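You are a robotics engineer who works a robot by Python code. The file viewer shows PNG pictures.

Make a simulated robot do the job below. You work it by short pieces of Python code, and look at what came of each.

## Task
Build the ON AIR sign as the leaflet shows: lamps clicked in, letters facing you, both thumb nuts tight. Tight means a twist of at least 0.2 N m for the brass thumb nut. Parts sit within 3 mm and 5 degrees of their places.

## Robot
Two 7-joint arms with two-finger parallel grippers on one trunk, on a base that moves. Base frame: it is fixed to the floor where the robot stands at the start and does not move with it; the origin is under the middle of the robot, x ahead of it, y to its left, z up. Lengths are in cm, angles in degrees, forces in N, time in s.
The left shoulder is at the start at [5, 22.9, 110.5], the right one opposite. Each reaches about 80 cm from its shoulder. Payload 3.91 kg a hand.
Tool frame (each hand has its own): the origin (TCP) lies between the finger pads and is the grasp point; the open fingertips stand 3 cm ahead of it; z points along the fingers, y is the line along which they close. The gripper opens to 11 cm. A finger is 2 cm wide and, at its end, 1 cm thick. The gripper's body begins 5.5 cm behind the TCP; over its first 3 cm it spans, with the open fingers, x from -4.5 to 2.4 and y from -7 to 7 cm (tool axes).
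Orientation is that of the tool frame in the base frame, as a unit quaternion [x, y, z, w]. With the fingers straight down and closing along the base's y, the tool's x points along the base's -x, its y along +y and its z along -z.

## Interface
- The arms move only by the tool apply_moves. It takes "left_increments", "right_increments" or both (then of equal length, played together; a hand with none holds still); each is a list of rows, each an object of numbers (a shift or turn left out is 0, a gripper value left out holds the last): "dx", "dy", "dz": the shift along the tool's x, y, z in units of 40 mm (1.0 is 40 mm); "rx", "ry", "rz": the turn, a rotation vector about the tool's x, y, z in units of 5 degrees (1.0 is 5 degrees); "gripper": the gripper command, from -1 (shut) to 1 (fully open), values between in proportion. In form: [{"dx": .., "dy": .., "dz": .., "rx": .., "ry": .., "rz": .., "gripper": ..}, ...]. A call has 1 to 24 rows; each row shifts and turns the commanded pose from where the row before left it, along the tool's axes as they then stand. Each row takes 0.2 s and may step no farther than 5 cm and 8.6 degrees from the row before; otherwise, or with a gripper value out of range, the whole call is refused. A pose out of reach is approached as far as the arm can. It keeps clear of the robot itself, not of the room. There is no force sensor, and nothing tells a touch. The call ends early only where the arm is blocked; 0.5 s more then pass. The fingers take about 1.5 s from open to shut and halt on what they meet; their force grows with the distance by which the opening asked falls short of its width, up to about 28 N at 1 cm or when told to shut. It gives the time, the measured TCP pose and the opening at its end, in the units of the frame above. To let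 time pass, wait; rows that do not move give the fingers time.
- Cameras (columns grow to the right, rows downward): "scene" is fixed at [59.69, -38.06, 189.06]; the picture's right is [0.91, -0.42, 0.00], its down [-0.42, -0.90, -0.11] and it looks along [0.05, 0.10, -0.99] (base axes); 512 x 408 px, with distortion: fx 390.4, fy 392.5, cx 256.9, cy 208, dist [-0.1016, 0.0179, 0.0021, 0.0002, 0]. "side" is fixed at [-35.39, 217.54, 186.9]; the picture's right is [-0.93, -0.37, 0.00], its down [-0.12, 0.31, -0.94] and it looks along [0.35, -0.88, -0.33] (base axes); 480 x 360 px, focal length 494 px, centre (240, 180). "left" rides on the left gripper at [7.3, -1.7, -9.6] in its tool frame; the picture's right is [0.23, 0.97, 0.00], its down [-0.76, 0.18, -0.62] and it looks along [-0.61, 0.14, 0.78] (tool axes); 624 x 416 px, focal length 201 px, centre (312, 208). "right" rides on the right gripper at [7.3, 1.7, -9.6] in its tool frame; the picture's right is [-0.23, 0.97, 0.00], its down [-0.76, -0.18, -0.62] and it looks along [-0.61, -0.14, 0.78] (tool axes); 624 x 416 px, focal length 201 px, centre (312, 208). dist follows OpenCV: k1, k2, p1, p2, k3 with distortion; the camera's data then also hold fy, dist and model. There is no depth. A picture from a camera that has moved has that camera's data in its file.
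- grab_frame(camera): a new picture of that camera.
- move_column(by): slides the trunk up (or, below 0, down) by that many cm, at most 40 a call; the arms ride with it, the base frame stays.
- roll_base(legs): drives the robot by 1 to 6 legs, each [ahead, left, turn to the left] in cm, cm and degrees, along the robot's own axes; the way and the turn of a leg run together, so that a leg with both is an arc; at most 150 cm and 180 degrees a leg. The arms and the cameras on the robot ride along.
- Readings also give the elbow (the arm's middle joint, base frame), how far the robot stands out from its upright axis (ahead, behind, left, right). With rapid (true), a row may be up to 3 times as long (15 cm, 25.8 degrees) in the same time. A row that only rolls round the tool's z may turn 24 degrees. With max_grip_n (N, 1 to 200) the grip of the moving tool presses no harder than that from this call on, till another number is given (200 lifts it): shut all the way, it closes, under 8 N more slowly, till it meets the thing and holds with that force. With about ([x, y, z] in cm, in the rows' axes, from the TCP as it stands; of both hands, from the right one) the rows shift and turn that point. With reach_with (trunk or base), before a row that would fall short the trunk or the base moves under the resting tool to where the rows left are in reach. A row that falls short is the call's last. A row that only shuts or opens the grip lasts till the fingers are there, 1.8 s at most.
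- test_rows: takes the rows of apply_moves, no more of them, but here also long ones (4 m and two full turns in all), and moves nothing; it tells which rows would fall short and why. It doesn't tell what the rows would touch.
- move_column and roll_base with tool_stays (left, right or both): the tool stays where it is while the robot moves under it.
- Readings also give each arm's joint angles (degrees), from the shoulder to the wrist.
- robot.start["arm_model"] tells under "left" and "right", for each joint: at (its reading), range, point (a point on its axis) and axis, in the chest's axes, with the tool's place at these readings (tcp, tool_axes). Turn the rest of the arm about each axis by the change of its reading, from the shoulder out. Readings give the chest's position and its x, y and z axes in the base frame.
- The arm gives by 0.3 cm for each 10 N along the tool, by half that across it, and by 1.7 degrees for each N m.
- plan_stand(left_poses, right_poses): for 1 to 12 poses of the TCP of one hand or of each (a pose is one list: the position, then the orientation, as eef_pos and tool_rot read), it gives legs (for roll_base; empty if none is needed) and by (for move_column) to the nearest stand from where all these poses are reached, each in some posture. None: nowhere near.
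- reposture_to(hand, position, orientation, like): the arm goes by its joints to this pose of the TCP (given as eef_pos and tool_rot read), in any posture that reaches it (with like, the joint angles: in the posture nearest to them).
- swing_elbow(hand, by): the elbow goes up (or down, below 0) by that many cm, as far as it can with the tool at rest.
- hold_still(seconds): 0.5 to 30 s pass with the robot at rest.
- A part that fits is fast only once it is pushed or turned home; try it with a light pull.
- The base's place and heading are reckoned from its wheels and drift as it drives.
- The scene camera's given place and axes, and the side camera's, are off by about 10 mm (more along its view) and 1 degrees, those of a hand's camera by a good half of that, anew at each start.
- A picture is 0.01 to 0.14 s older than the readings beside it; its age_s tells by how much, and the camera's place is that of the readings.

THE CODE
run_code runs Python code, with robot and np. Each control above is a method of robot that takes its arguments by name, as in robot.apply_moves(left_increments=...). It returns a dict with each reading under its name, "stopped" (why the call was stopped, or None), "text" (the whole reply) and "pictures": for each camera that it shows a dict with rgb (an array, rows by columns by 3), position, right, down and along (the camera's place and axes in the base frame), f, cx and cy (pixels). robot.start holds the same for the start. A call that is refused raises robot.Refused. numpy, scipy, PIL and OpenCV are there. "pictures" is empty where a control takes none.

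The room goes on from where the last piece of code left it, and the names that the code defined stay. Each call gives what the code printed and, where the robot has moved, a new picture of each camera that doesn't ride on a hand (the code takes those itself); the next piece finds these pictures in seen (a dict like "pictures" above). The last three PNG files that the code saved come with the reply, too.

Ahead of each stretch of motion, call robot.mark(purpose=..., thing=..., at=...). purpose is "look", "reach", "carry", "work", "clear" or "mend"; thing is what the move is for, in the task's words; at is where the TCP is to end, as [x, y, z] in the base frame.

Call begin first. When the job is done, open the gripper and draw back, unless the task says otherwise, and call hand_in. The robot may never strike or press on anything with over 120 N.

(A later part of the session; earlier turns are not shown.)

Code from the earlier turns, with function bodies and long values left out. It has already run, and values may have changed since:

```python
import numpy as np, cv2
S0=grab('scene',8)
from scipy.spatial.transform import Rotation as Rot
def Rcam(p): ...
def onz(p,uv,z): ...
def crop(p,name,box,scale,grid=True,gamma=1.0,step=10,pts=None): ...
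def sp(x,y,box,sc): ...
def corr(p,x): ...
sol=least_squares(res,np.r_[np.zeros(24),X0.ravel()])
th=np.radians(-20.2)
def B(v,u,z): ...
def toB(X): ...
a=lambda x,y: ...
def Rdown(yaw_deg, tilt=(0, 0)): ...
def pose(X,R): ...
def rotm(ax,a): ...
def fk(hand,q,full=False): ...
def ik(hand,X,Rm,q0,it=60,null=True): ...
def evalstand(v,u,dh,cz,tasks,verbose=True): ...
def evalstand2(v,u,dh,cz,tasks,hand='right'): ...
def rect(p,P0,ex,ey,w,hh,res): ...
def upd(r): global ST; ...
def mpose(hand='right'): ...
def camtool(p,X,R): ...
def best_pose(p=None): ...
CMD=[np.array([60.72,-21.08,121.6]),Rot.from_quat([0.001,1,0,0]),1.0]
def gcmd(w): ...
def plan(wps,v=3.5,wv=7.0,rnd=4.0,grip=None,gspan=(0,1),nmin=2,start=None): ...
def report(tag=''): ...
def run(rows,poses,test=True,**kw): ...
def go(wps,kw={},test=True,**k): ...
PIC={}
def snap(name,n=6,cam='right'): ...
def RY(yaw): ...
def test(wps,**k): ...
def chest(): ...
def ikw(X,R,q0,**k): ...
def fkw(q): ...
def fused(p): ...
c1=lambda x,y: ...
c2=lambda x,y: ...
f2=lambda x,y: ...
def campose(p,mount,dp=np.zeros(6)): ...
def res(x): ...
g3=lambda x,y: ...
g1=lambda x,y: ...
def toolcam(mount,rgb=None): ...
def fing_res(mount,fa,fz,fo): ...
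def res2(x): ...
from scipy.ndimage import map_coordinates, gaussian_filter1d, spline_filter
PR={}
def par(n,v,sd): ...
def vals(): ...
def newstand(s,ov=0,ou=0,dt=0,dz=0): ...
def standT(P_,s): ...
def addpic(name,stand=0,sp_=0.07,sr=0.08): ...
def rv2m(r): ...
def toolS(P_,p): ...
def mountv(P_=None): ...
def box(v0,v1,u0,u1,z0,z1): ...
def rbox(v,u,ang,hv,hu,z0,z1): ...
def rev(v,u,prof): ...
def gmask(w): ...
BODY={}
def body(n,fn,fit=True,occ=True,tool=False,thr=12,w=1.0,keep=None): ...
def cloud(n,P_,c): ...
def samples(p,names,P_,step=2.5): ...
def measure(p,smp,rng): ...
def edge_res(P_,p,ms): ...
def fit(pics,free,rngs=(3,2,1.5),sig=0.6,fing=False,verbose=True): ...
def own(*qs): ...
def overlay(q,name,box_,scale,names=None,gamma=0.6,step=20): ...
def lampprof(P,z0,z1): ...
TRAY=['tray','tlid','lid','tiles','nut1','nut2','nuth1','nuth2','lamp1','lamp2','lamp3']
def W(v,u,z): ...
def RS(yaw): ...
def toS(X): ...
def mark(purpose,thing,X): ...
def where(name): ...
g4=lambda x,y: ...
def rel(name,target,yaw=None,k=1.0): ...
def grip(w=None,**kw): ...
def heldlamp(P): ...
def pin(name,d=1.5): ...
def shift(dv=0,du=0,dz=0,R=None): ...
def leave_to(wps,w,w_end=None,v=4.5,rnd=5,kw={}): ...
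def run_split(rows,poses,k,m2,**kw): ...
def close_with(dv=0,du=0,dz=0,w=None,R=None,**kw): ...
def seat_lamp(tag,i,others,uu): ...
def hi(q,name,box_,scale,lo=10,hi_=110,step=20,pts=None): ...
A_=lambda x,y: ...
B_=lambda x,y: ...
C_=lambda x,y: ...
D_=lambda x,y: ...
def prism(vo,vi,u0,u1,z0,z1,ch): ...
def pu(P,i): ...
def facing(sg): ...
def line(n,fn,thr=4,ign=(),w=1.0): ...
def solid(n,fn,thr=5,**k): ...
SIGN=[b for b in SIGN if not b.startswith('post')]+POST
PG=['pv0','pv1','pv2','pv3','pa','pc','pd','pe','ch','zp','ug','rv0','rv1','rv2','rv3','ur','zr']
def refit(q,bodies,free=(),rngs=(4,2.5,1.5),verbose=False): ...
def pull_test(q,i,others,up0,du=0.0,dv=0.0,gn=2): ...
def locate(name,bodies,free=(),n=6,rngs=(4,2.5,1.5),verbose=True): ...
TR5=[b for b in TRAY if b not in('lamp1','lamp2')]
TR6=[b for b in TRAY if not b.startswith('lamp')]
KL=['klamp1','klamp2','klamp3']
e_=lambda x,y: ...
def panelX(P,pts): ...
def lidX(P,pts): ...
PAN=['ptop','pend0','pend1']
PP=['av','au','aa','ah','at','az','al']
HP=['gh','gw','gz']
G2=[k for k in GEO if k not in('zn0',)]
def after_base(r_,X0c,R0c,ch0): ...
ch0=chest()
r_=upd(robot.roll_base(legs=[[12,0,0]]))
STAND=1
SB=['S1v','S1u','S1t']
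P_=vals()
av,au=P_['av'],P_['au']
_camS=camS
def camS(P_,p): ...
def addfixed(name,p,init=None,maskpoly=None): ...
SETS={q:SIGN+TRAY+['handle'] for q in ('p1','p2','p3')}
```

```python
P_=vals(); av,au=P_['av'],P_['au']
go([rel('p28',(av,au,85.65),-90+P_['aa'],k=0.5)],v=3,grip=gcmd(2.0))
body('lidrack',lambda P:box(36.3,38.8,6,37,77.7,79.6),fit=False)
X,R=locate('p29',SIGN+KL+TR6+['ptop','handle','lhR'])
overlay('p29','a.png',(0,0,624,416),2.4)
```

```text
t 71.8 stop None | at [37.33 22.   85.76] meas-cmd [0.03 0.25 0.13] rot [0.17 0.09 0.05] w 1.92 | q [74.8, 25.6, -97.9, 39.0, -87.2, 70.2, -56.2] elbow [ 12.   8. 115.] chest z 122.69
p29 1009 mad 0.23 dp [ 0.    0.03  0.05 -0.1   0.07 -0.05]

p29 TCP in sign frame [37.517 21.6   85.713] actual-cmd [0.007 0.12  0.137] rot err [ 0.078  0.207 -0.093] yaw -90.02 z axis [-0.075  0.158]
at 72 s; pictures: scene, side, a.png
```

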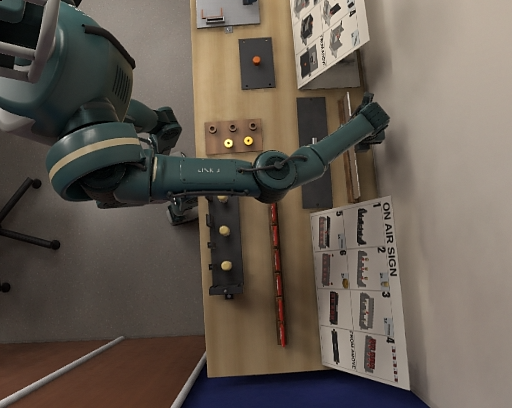

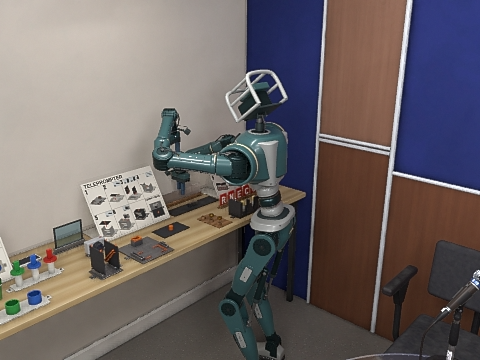

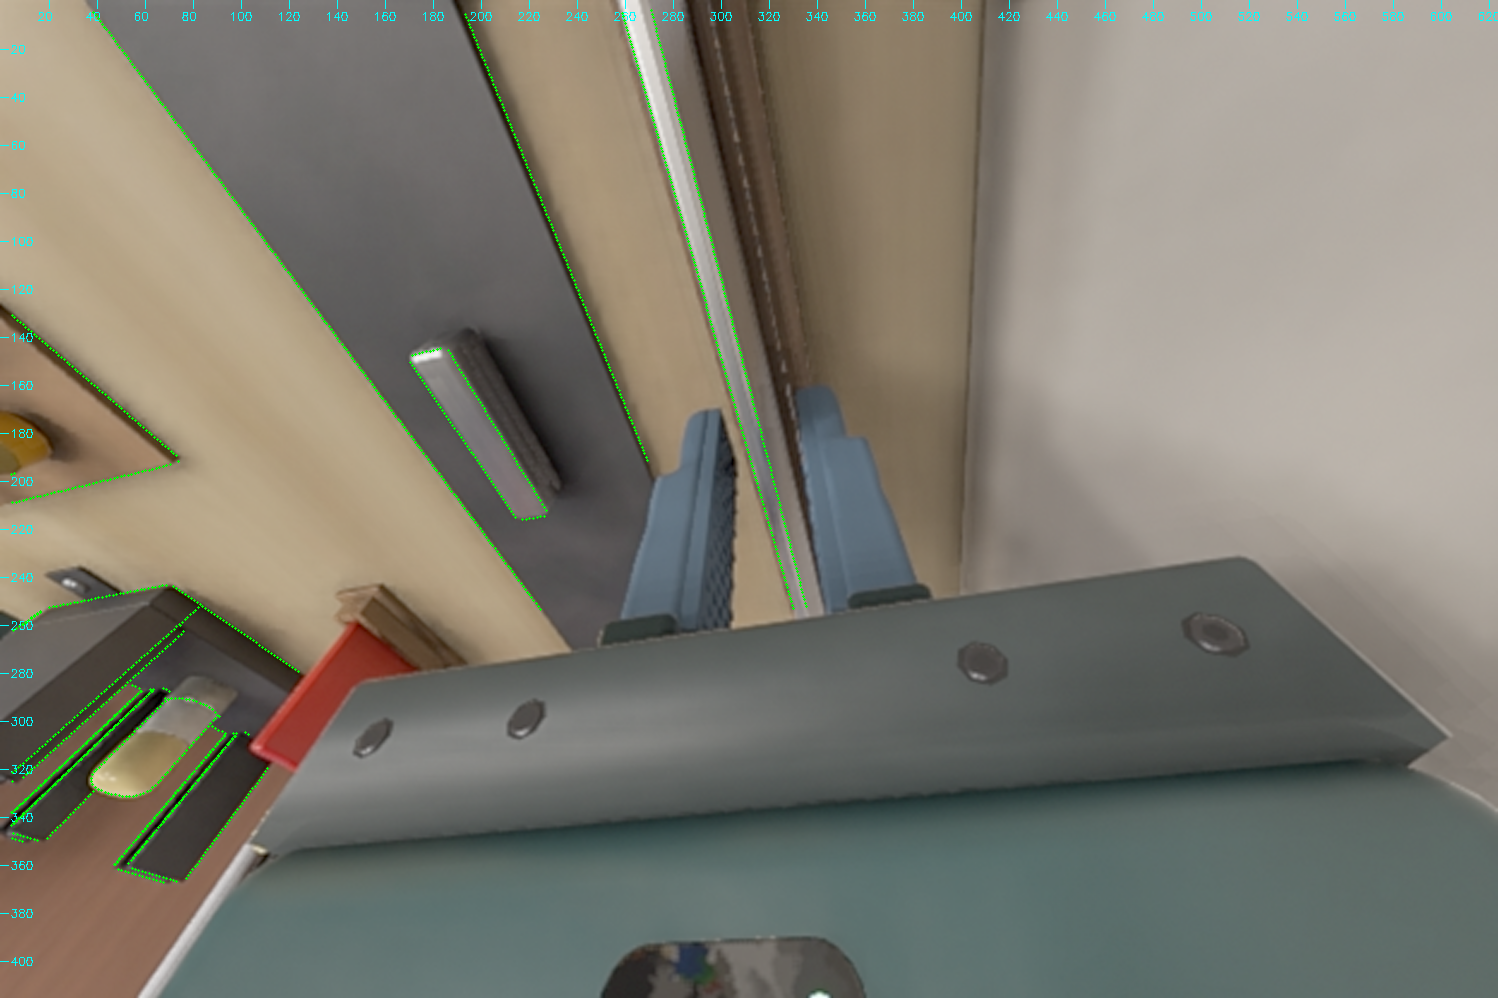

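```python
grip()
X,R=locate('p30',SIGN+KL+TR6+['handle','lhR'])
# panel in the tool frame: x along its length, y across, z down
P_=vals()
cen=R.T@(np.array([P_['av'],P_['au'],P_['az']])-X); print('panel top centre in tool',cen,'long axis',R.T@np.array([0,1,0]))
for n,v_,sd in [('bx',cen[0],0.001),('by',0,.1),('bz',cen[2],.1),('brx',0,0.3),('bry',0,0.5),('brz',0,0.5),('bt',0.17,0.05),('bH',7.5,0.1)]: par(n,v_,sd)
def hpan(P,pts): return np.array(pts,float)@rv2m(np.radians([P['brx'],P['bry'],P['brz']])).T+[P['bx'],P['by'],P['bz']]
body('hptop',lambda P:hpan(P,[[a_,b_*P['bt'],0] for a_ in(1.3,15) for b_ in(-1,1)]),tool=True,occ=False,thr=5,keep=lambda X,P:X[:,0]>1.4); BODY['hptop']['nomask']=True
body('hpbot',lambda P:hpan(P,[[a_,P['bt'],P['bH']] for a_ in(1,15)]),tool=True,occ=False,thr=4)
body('hpocc',lambda P:hpan(P,box(-15,15,-0.25,0.25,0,7.6)),tool=True,fit=False)
fit({'p30':['hptop']},['by','bz','brz','bt','bry'])
overlay('p30','a.png',(200,0,420,270),4,names=['hptop','hpbot'])
```

```text
t 72.5 stop None | at [37.35 21.98 85.77] meas-cmd [0.04 0.24 0.14] rot [0.17 0.09 0.05] w 0.37 | q [74.9, 25.6, -97.9, 39.0, -87.2, 70.2, -56.2] elbow [ 12.   8. 115.] chest z 122.68
p30 814 mad 0.23 dp [ 0.23 -0.07  0.41  0.05 -0.29 -0.21]

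p30 TCP in sign frame [37.785 21.572 86.086] actual-cmd [0.275 0.092 0.511] rot err [ 0.342 -0.089 -0.251] yaw -90.18 z axis [0.222 0.421]
panel top centre in tool [-0.078 -0.261  0.567] long axis [ 1.    -0.003  0.007]
p30 146 mad 0.09 dp [ 0.23 -0.07  0.41  0.05 -0.29 -0.21]
by -0.049±0.016; bz 0.558±0.099; brz 0.012±0.096; bt 0.190±0.003; bry -0.113±0.491
at 73 s; pictures: scene, side, a.png
```

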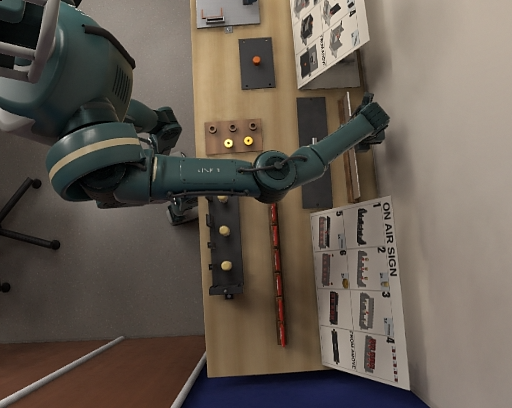

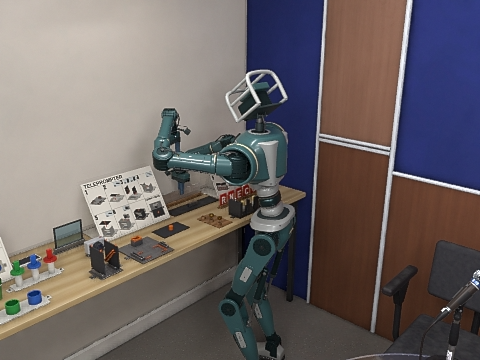

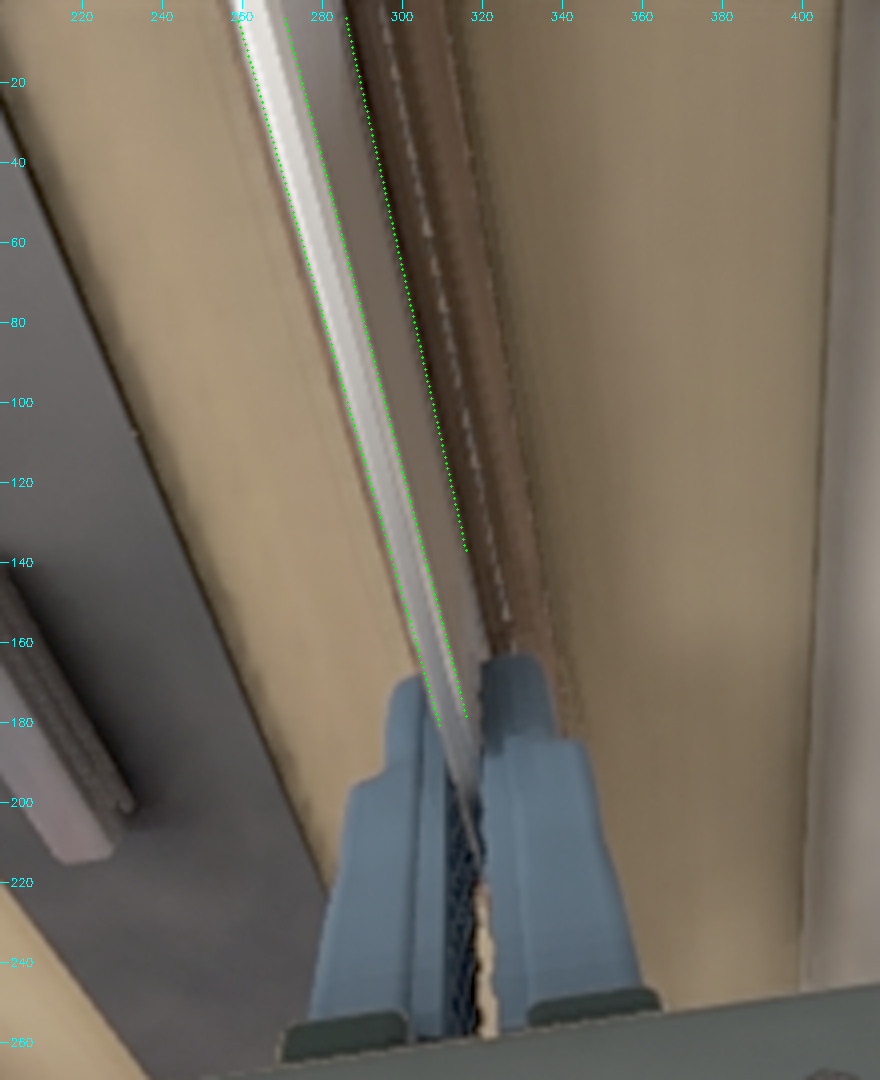

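```python
body('occ_sign',lambda P:box(-4.4,4.4,-16.8,14.9,77.7,86.6),fit=False)
for q in ('p29','p30'):
    for k in own(q): PR[k][0]=0
    for i in range(3): PR[f'{q}_{i}'][2]=0.07
    fit({q:['tray','lid','tiles','handle','wallL','klamp1','nut2']},own(q),rngs=(3,2,1.5)); X,R=where(q)
overlay('p30','a.png',(0,0,420,380),3)
```

```text
p29 426 mad 0.19 dp [ 0.02 -0.01  0.04  0.01  0.13 -0.12]

p29 TCP in sign frame [37.547 21.57  85.706] actual-cmd [0.037 0.09  0.131] rot err [ 0.159  0.304 -0.162] yaw -90.09 z axis [-0.172  0.238]
p30 433 mad 0.20 dp [ 0.23 -0.06  0.36  0.02 -0.15 -0.2 ]

p30 TCP in sign frame [37.775 21.587 86.032] actual-cmd [0.265 0.107 0.456] rot err [ 0.263  0.027 -0.232] yaw -90.16 z axis [0.105 0.343]
at 73 s; pictures: a.png
```

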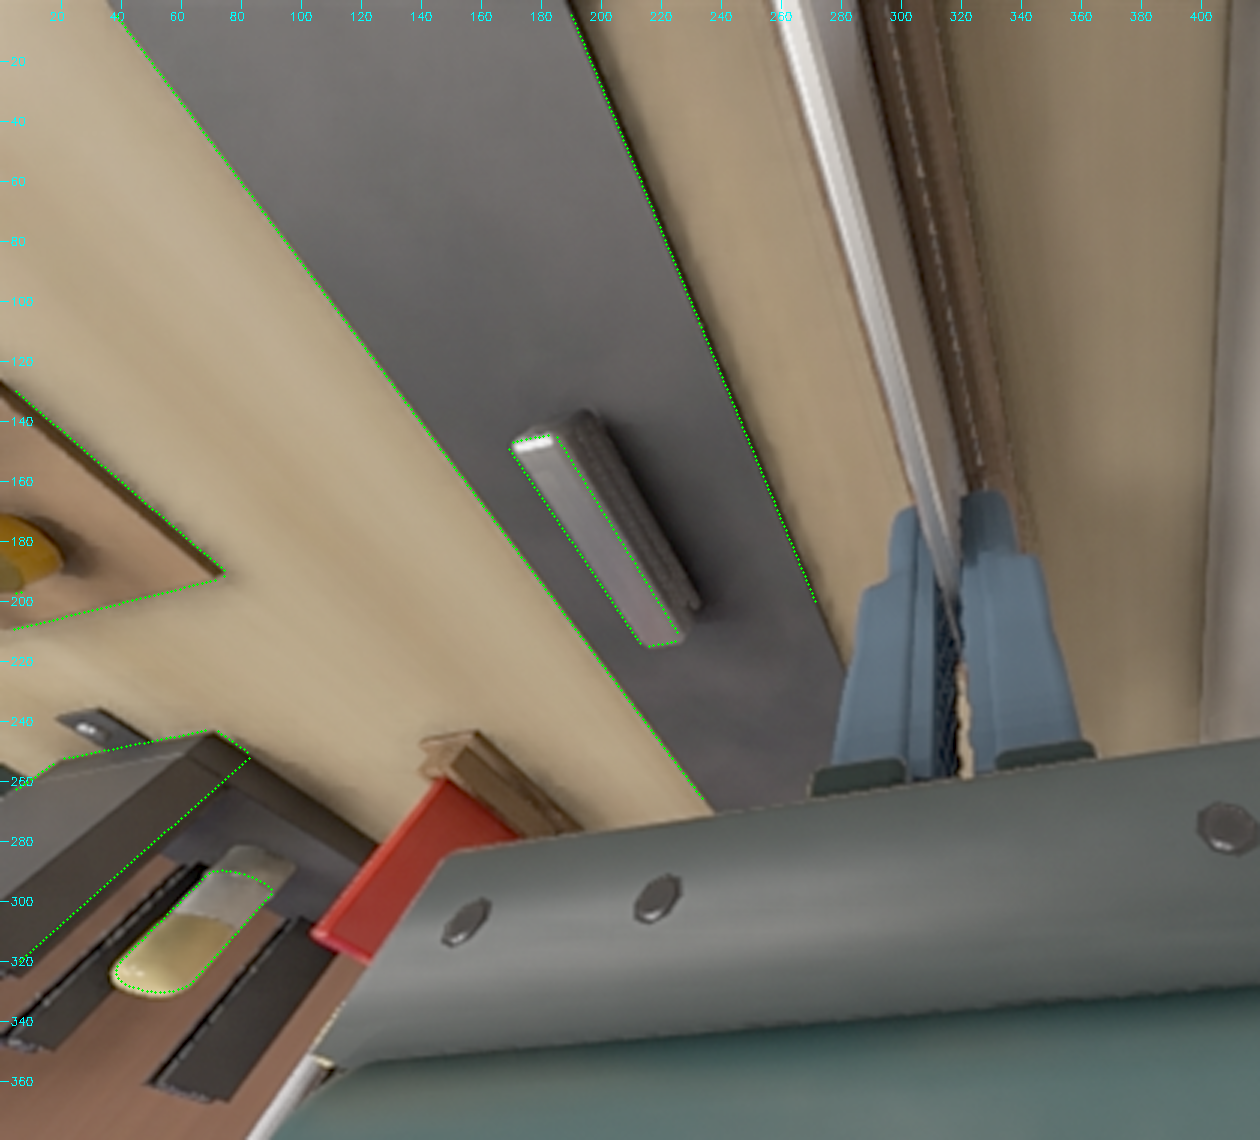

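```python
a1=cv2.cvtColor(PIC['p29']['rgb'],cv2.COLOR_RGB2GRAY).astype(np.float32); a2=cv2.cvtColor(PIC['p30']['rgb'],cv2.COLOR_RGB2GRAY).astype(np.float32)
print('shift',cv2.phaseCorrelate(a1[100:260,20:260],a2[100:260,20:260]))
PR['bx']=[-0.08,-0.08,0.001]; PR['bz']=[0.19,0.19,0.03]; PR['bry']=[0,0,0.3]
fit({'p30':['hptop']},['by','bz','brz','bt','bry'])
mark('carry','back panel',W(3.65,0,86.6))
go([(W(37.5,21.5,90.5),CMD[1]),(W(35.5,21.5,97.4),RS(-90)),(W(21.5,19.5,97.4),RS(-90))],v=3,rnd=[2,4])
p=snap('p31'); addpic('p31',1)
fit({'p31':['hptop']},['by','bz','brz','bt','bry'])
overlay('p31','a.png',(0,0,624,416),2.4,names=['hptop','hpbot'])
```

```text
shift ((-0.13951744018507384, -0.18097857601300404), 1.0012846350669862)
p30 149 mad 0.10 dp [ 0.23 -0.06  0.36  0.02 -0.15 -0.2 ]
by 0.001±0.009; bz 0.190±0.030; brz 0.030±0.078; bt 0.183±0.002; bry -0.047±0.298
 t 75.3 stop None | at [21.26 19.75 97.68] meas-cmd [-0.05  0.06  0.23] rot [ 0.16  0.03 -0.04] w 0.37 | q [88.3, 55.5, -99.2, 104.5, -93.5, 79.7, -20.5] elbow [  9.  -7. 122.] chest z 122.9
p31 149 mad 0.05 dp [0. 0. 0. 0. 0. 0.]
by 0.020±0.009; bz 0.190±0.030; brz -0.048±0.080; bt 0.175±0.002; bry -0.004±0.298
at 75 s; pictures: scene, side, a.png
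```

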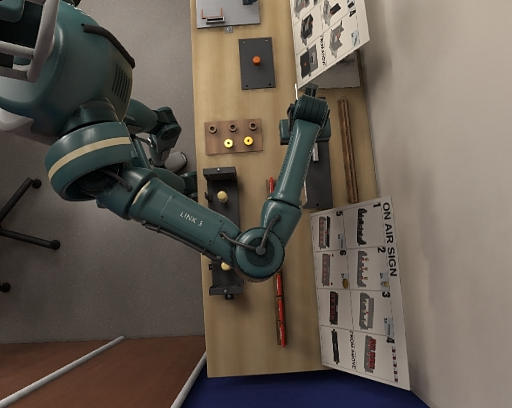

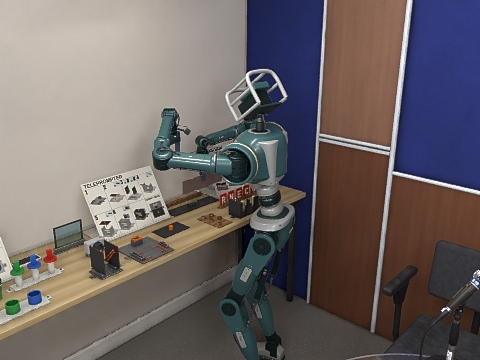

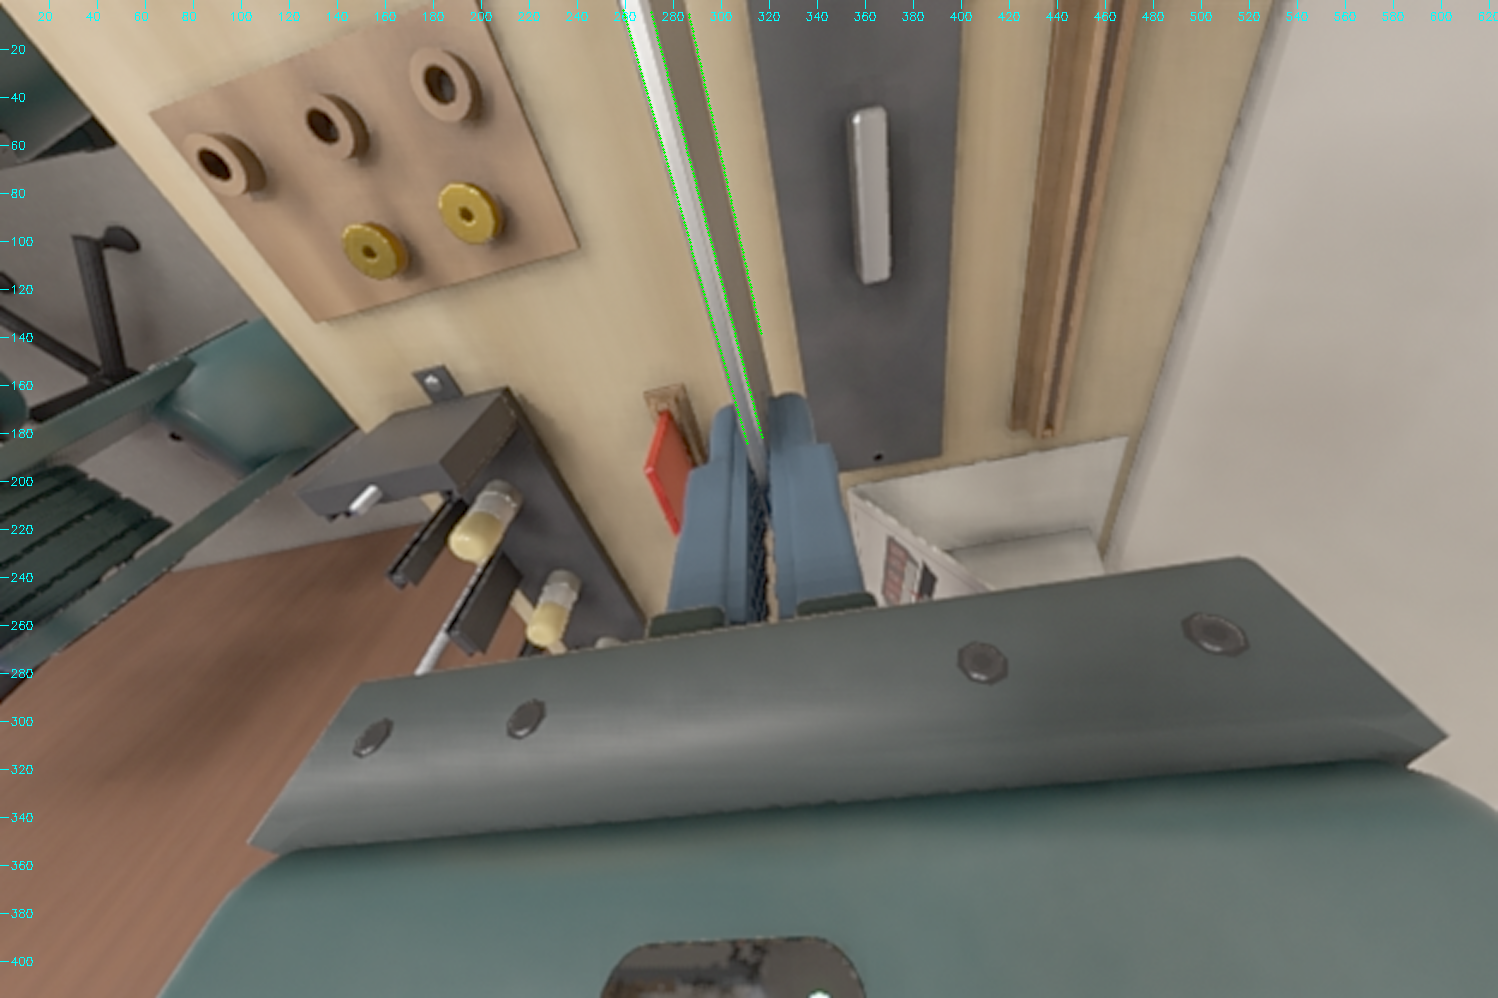

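```python
def roll(legs,s):
    global STAND
    ch0=chest(); r_=upd(robot.roll_base(legs=legs)); after_base(r_,CMD[0],CMD[1],ch0); report()
    P_=vals(); newstand(s,P_[f'S{STAND}v'],P_[f'S{STAND}u'],P_[f'S{STAND}t'],P_[f'S{STAND}z']); STAND=s
    return r_
r_=roll([[-10,0,0]],2); print(r_['text'])
snap('p32'); addpic('p32',2); SB2=['S2v','S2u','S2t']
VIS=SIGN+KL+TR6+['handle','hpocc']
fit({'p32':VIS},own('p32')+SB2,rngs=(7,4,2.5,1.5)); where('p32')
overlay('p32','a.png',(0,0,624,416),2.4)
```

```text
t 76.9 stop None | at [11.95 16.13 97.67] meas-cmd [-0.13  0.07  0.22] rot [ 0.09 -0.07 -0.  ] w 0.37 | q [88.4, 55.4, -99.3, 104.6, -93.7, 79.8, -20.4] elbow [ -0. -11. 122.] chest z 122.97
clock: 76.9
left_eef_pos: [69.96, 17.74, 119.02]
left_tool_rot: [0.003, 1.0, 0.0, -0.001]
left_width: 11.01
left_joint angles: [93.0, 22.3, -66.0, 92.5, -85.7, 114.9, -108.3]
left_elbow: [59.86, 42.89, 125.25]
right_eef_pos: [70.06, -16.13, 97.67]
right_tool_rot: [0.82, 0.573, 0.001, 0.0]
right_width: 0.37
right_joint angles: [88.4, 55.4, -99.3, 104.6, -93.7, 79.8, -20.4]
right_elbow: [49.28, -37.52, 122.02]
trunk travel left (down, up): [-44.9, 5.4]
robot x, y, heading: [25.03, 9.82, -0.3]
stands out: [51.4, 29.5, 39.8, 53.9]
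chest position: [25.27, 9.94, 122.97]
chest axes: [[1.0, -0.002, -0.0005], [0.002, 1.0, 0.0001], [0.0005, -0.0001, 1.0]]
p32 700 mad 0.24 dp [-0.   -0.    0.01  0.02  0.01 -0.  ]
S2v -0.076±0.076; S2u 0.170±0.074; S2t 0.443±0.086
p32 TCP in sign frame [12.194 15.782 97.642] actual-cmd [-0.084 -0.012  0.242] rot err [ 0.101 -0.083  0.003] yaw -90.35 z axis [0.083 0.101]
at 77 s; pictures: scene, side, a.png
```

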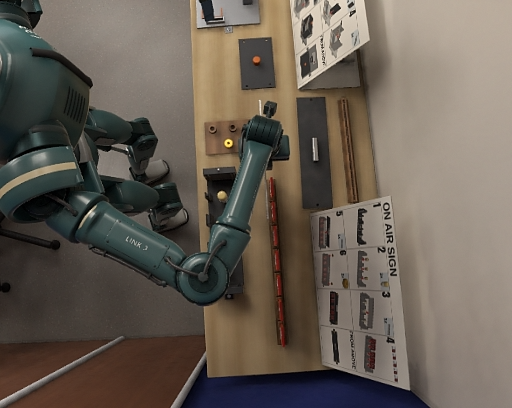

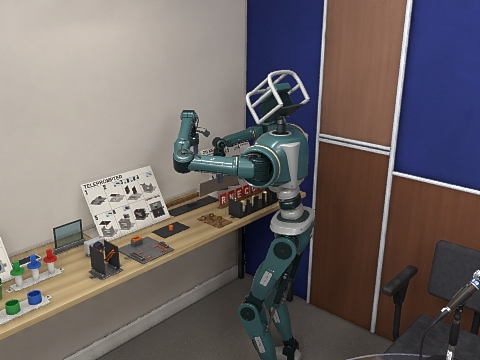

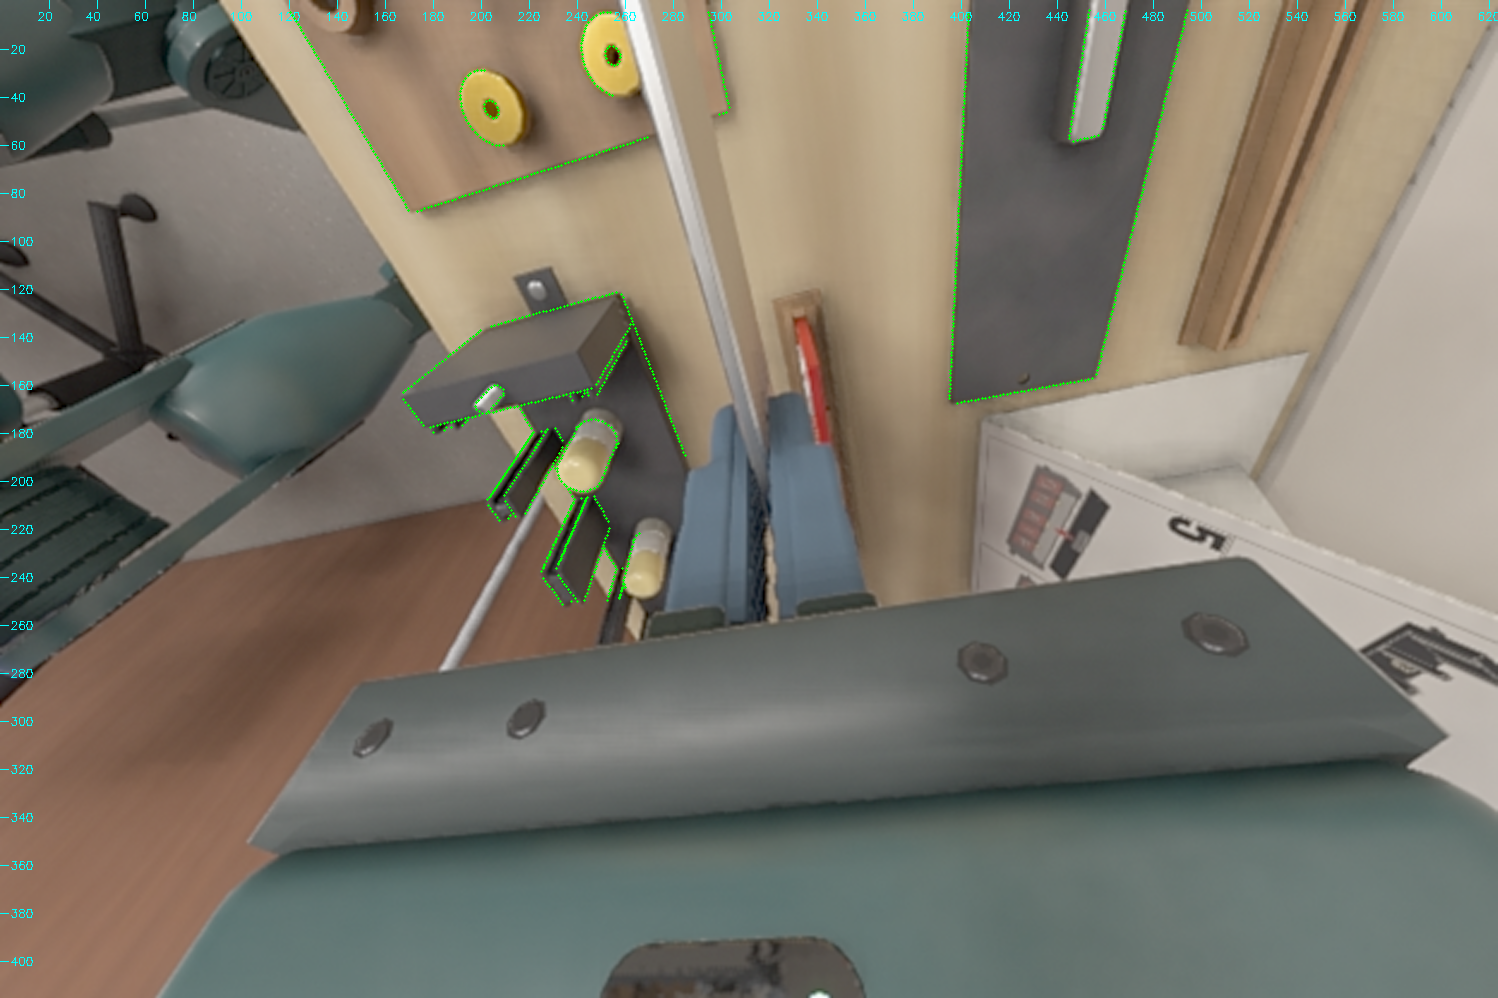

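```python
go([(W(7.8,8.5,96.6),RS(-90))],v=3.5)
X,R=locate('p33',VIS)
overlay('p33','a.png',(0,0,624,416),2.4); hi('p33','b.png',(120,0,300,120),8,lo=5,hi_=140,step=10)
```

```text
t 78.4 stop None | at [ 7.4   8.89 97.02] meas-cmd [-0.26  0.15  0.37] rot [ 0.28 -0.2   0.22] w 0.37 | q [86.9, 71.3, -100.2, 117.8, -97.2, 78.7, -23.2] elbow [ -6. -17. 122.] chest z 122.98
p33 504 mad 0.23 dp [ 0.04  0.04  0.03  0.03  0.08 -0.07]

p33 TCP in sign frame [ 7.652  8.554 96.938] actual-cmd [-0.148  0.054  0.338] rot err [ 0.196 -0.097  0.099] yaw -89.90 z axis [0.097 0.196]
at 78 s; pictures: scene, side, a.png, b.png
```

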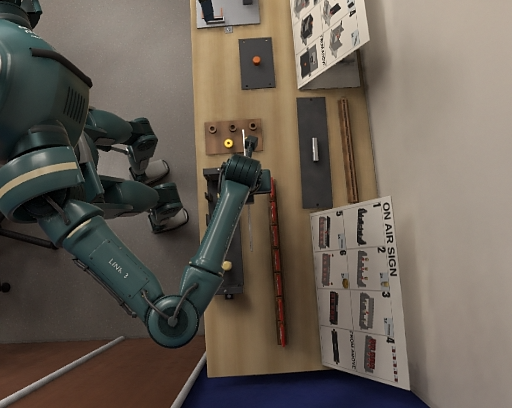

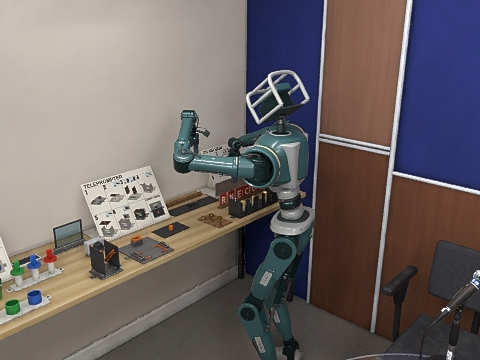

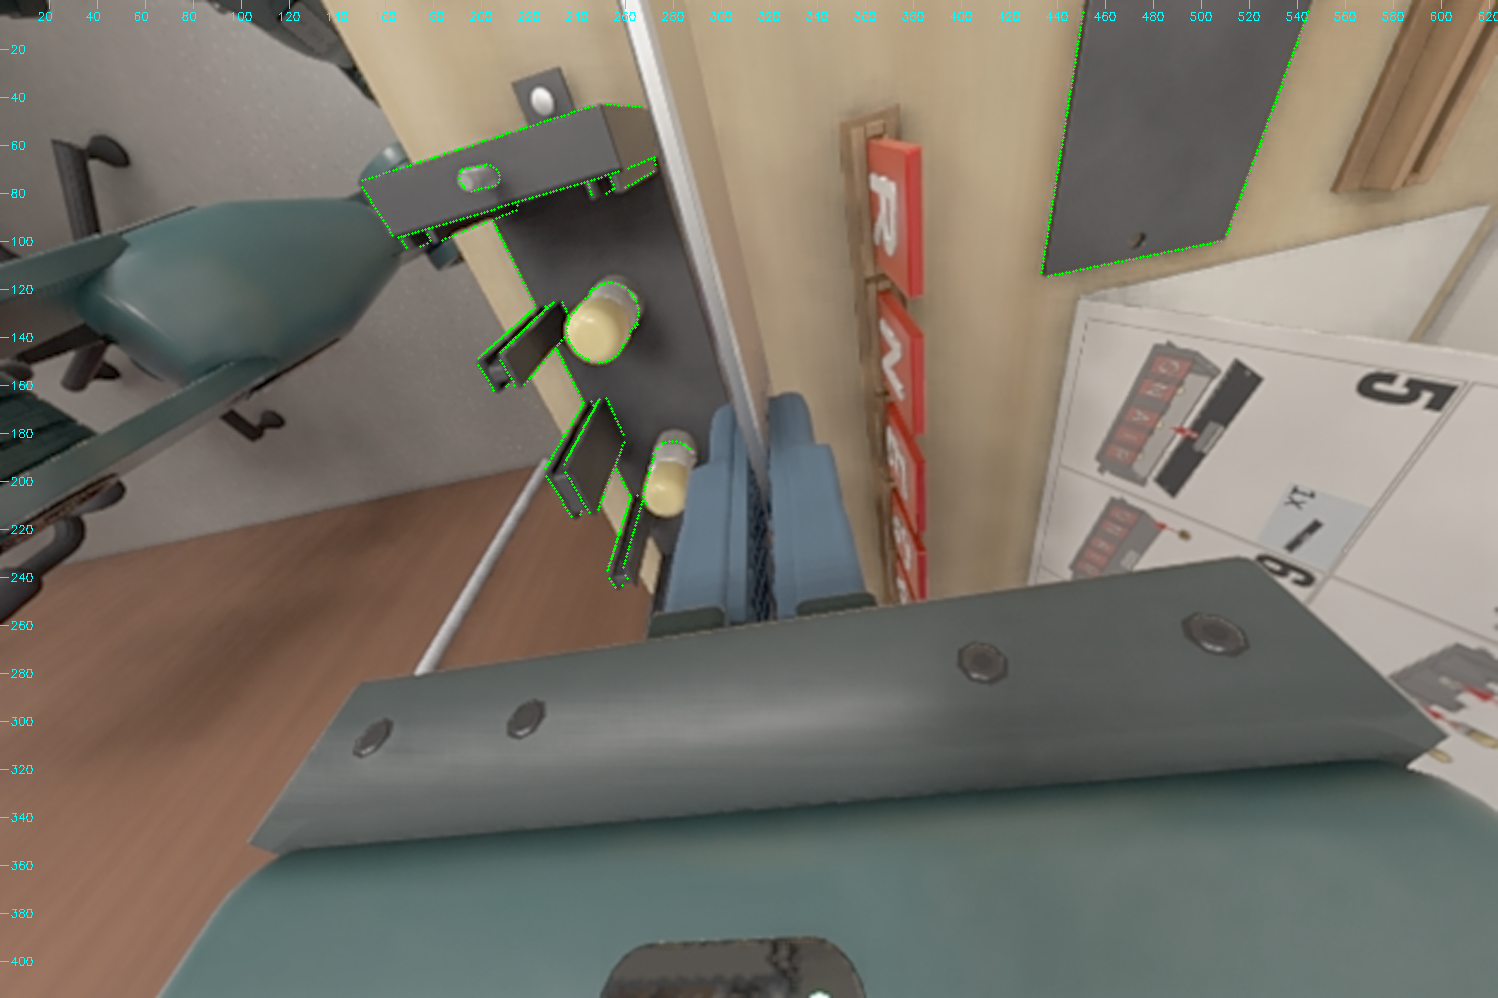

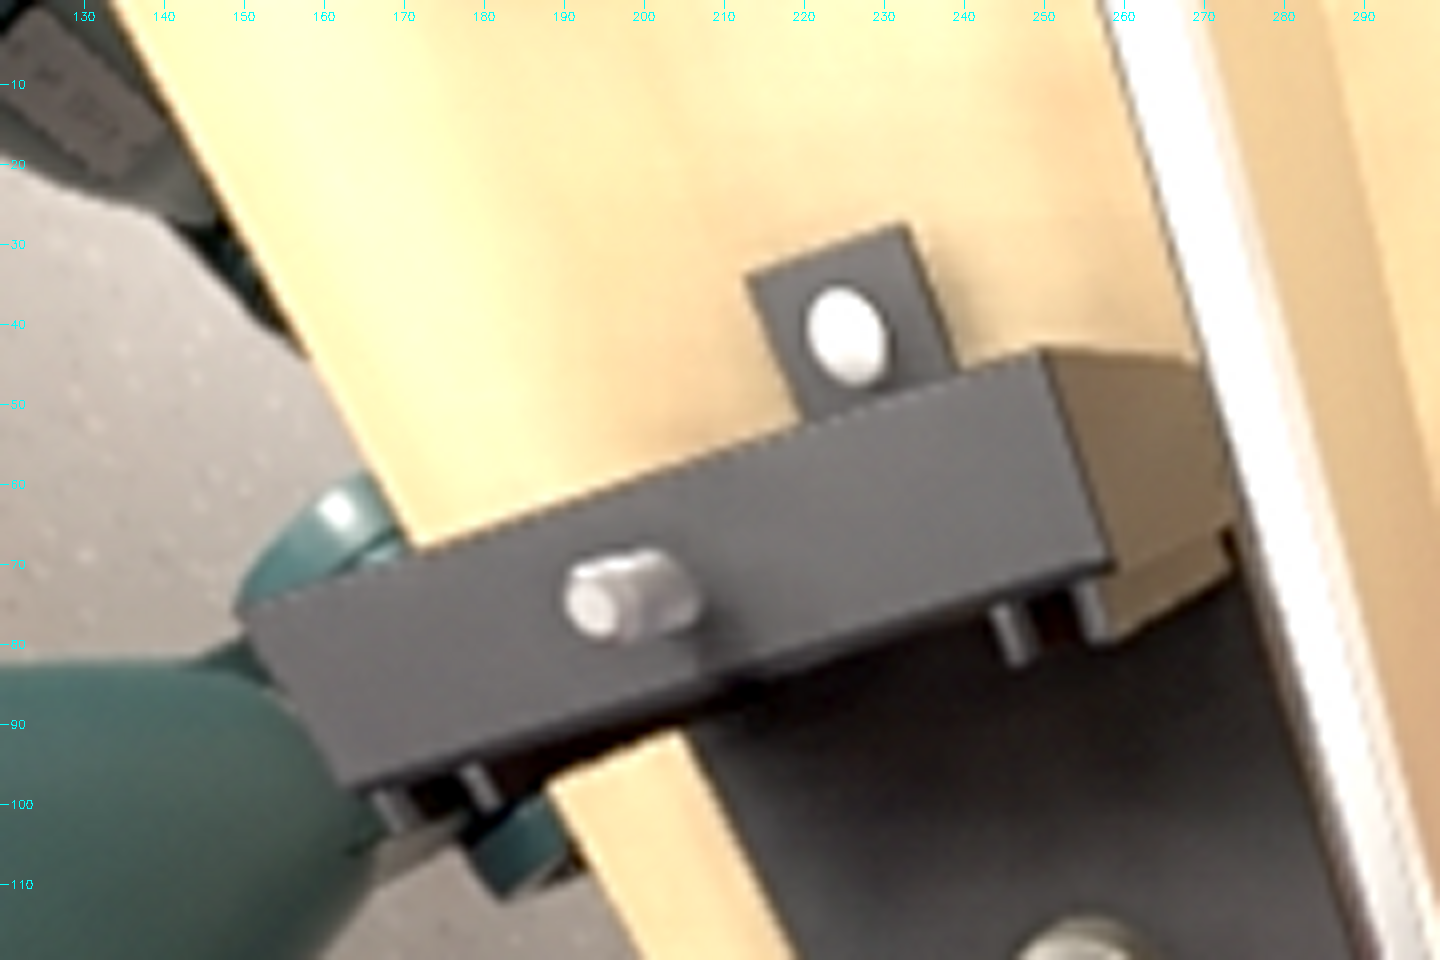

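```python
P_=vals(); C33=camS(P_,PIC['p33']); k_=lambda x,y: sp(x,y,(120,0),8)
for n,uv in [('r0 out',k_(1002,637)),('r0 in',k_(1026,632)),('r1 in',k_(1078,614)),('r1 out',k_(1101,610)),('wall corner',k_(1040,347)),('wall in corner',k_(1112,566)),('f0 out',k_(382,808)),('f0 in',k_(412,805)),('f1 in',k_(467,790)),('f1 out',k_(495,785)),('stud top',k_(592,604))]:
    print(n,onz(C33,uv,86.5 if 'stud' not in n else 88.08))
for n,v_,sd in [('Th',2.55,.1),('Tt',0.27,.05),('Tz',85.55,.2)]: par(n,v_,sd)
TN='RNECOIA'
for i,c in enumerate(TN):
    par('Tv'+c,14.15,.3); par('Tu'+c,10.8-6.55*i,.3); par('Tl'+c,0,1.5); par('Ta'+c,0,1.0)
    body('tile'+c,lambda P,c=c:box(-P['Tt'],P['Tt'],-P['Th'],P['Th'],-5.6,0)@rotm([0,1,0],np.radians(P['Tl'+c])).T@rotm([0,0,1],np.radians(P['Ta'+c])).T+[P['Tv'+c],P['Tu'+c],P['Tz']],thr=10,keep=lambda X,P:X[:,2]>P['Tz']-5.3)
TILES=['tile'+c for c in TN]; TP=['Th','Tt','Tz']+[k+c for c in TN for k in ('Tv','Tu','Tl','Ta')]
nt=lambda L:[b for b in L if b!='tiles']
SETS={q:nt(PIC[q]['bodies'])+TILES for q in ('p1','p2','p3','p7','p14','p20','p22','p26','p27','p28','p32','p33','sc0')}
for q in ('p32','p33'): SETS[q]=SETS[q]+['lhR']
fit(SETS,TP,rngs=(3,2),verbose=False)
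PR['S2z'][2]=0.1
fit(SETS,G2+PG+PP+HP+SB+SB2+['S1z','S2z','dho','dhr']+TP+own(*SETS),fing=True,rngs=(2,1.5))
where('p33'); overlay('p33','a.png',(150,20,450,270),4.5);overlay('p2','b.png',(70,170,320,260),6)
```

```text
r0 out [ 3.03  14.758 86.5  ]
r0 in [ 3.287 14.741 86.5  ]
r1 in [ 3.864 14.762 86.5  ]
r1 out [ 4.104 14.74  86.5  ]
wall corner [ 4.366 16.788 86.5  ]
wall in corner [ 4.357 15.058 86.5  ]
f0 out [-4.18  14.864 86.5  ]
f0 in [-3.845 14.814 86.5  ]
f1 in [-3.173 14.803 86.5  ]
f1 out [-2.85  14.776 86.5  ]
stud top [-0.078 15.933 88.08 ]
p1 930 mad 0.18 dp [-0.07 -0.04 -0.06 -0.01  0.01  0.  ]
p2 1255 mad 0.14 dp [ 0.02  0.03  0.02 -0.    0.03 -0.08]
p3 1341 mad 0.15 dp [-0.02 -0.01 -0.02  0.06 -0.02 -0.01]
p7 1089 mad 0.13 dp [ 0.03 -0.04 -0.08 -0.06 -0.06 -0.01]
p14 1754 mad 0.13 dp [ 0.01 -0.06 -0.01 -0.07 -0.02  0.06]
p20 656 mad 0.11 dp [-0.06  0.09 -0.07 -0.05 -0.03 -0.01]
p22 1646 mad 0.12 dp [-0.   -0.01 -0.    0.12 -0.07 -0.01]
p26 944 mad 0.17 dp [ 0.19  0.02 -0.02  0.07 -0.06  0.02]
p27 898 mad 0.15 dp [ 0.01  0.02  0.01  0.02 -0.05 -0.04]
p28 975 mad 0.18 dp [-0.01 -0.04 -0.06  0.04  0.02  0.05]
p32 720 mad 0.21 dp [-0.02 -0.01 -0.    0.02 -0.01  0.05]
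p33 619 mad 0.24 dp [ 0.04  0.01  0.01  0.01  0.07 -0.05]
sc0 667 mad 0.16 dp [ 0.52  0.04 -0.56  0.93 -0.97 -0.96]
m0 -0.404±0.030; m1 -0.445±0.019; m2 0.764±0.037; m3 -0.198±0.029; m4 -0.517±0.069; m5 0.114±0.081; fa 0.940±0.013; fz 3.062±0.042; fo 0.029±0.019; S0v -0.034±0.050; S0u 0.290±0.037; S0t 0.301±0.102; zt 77.686±0.020; zb 78.907±0.019; zw 86.527±0.017; hw 4.374±0.004; Lo 16.793±0.013; Li 15.038±0.012; sv 0.213±0.008; ss 9.499±0.012; rs 1.344±0.007; ri 0.621±0.009; zs 80.246±0.022; tv 0.038±0.019; tu 15.927±0.022; rt 0.290±0.011; zst 88.096±0.038; trv 3.993±0.008; tru 28.023±0.021; tra 0.038±0.037; trhv 8.491±0.009; trhu 4.981±0.006; trz 78.061±0.021; rn 1.259±0.006; zn 79.620±0.021; rh 0.303±0.009; n1v 2.538±0.008; n1u 25.549±0.020; n2v 8.377±0.012; n2u 25.866±0.021; rl 1.257±0.004; zl0 79.363±0.033; zl1 83.738±0.057; rc 0.569±0.064; l1v -1.967±0.014; l1u 30.447±0.026; l2v 4.043±0.020; l2u 30.448±0.027; l3v 10.055±0.022; l3u 30.422±0.025; qv 12.503±0.026; qu 51.018±0.049; qa -0.016±0.060; qhv 5.200±0.022; qhu 8.421±0.030; qz 78.020±0.052; dv 27.520±0.025; du 21.795±0.025; da -1.713±0.036; dhv 4.405±0.008; dhu 16.825±0.026; dz 77.988±0.029; pv0 -4.140±0.004; pv1 -3.838±0.004; pv2 -3.133±0.004; pv3 -2.847±0.004; pa 0.756±0.002; pc 9.557±0.008; pd 3.753±0.005; pe 2.060±0.006; ch 0.024±0.011; zp 86.538±0.017; ug 14.601±0.012; rv0 3.095±0.007; rv1 3.407±0.008; rv2 3.889±0.008; rv3 4.180±0.009; ur 14.538±0.013; zr 86.488±0.021; av 37.539±0.035; au 21.515±0.058; aa 0.032±0.045; ah 15.014±0.063; at 0.192±0.003; az 85.475±0.032; al 0.183±0.670; gh 3.453±0.038; gw 0.644±0.016; gz 80.225±0.047; S1v -0.094±0.079; S1u 0.098±0.095; S1t 0.288±0.121; S2v -0.059±0.066; S2u 0.156±0.069; S2t 0.507±0.119; S1z 0.032±0.057; S2z 0.042±0.055; dho 15.958±0.082; dhr 0.363±0.051; Th 2.482±0.013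; Tt 0.261±0.008; Tz 85.553±0.020; TvR 14.016±0.014; TuR 10.795±0.014; TlR 0.298±0.197; TaR -0.459±0.164; TvN 14.028±0.019; TuN 4.219±0.024; TlN -1.294±0.306; TaN 1.290±0.247; TvE 13.982±0.023; TuE -2.339±0.043; TlE 0.416±0.351; TaE 0.492±0.321; TvC 13.936±0.032; TuC -8.849±0.064; TlC 0.124±0.705; TaC 0.435±0.453; TvO 13.929±0.033; TuO -15.398±0.084; TlO -0.457±0.728; TaO 1.163±0.448; TvI 13.947±0.031; TuI -22.134±0.058; TlI 0.057±0.441; TaI -0.636±0.328; TvA 14.032±0.029; TuA -28.875±0.058; TlA -0.073±0.398; TaA -1.451±0.305
p33 TCP in sign frame [ 7.648  8.539 96.923] actual-cmd [-0.145  0.033  0.315] rot err [ 0.175 -0.109  0.119] yaw -89.94 z axis [0.109 0.175]
at 78 s; pictures: a.png, b.png
```

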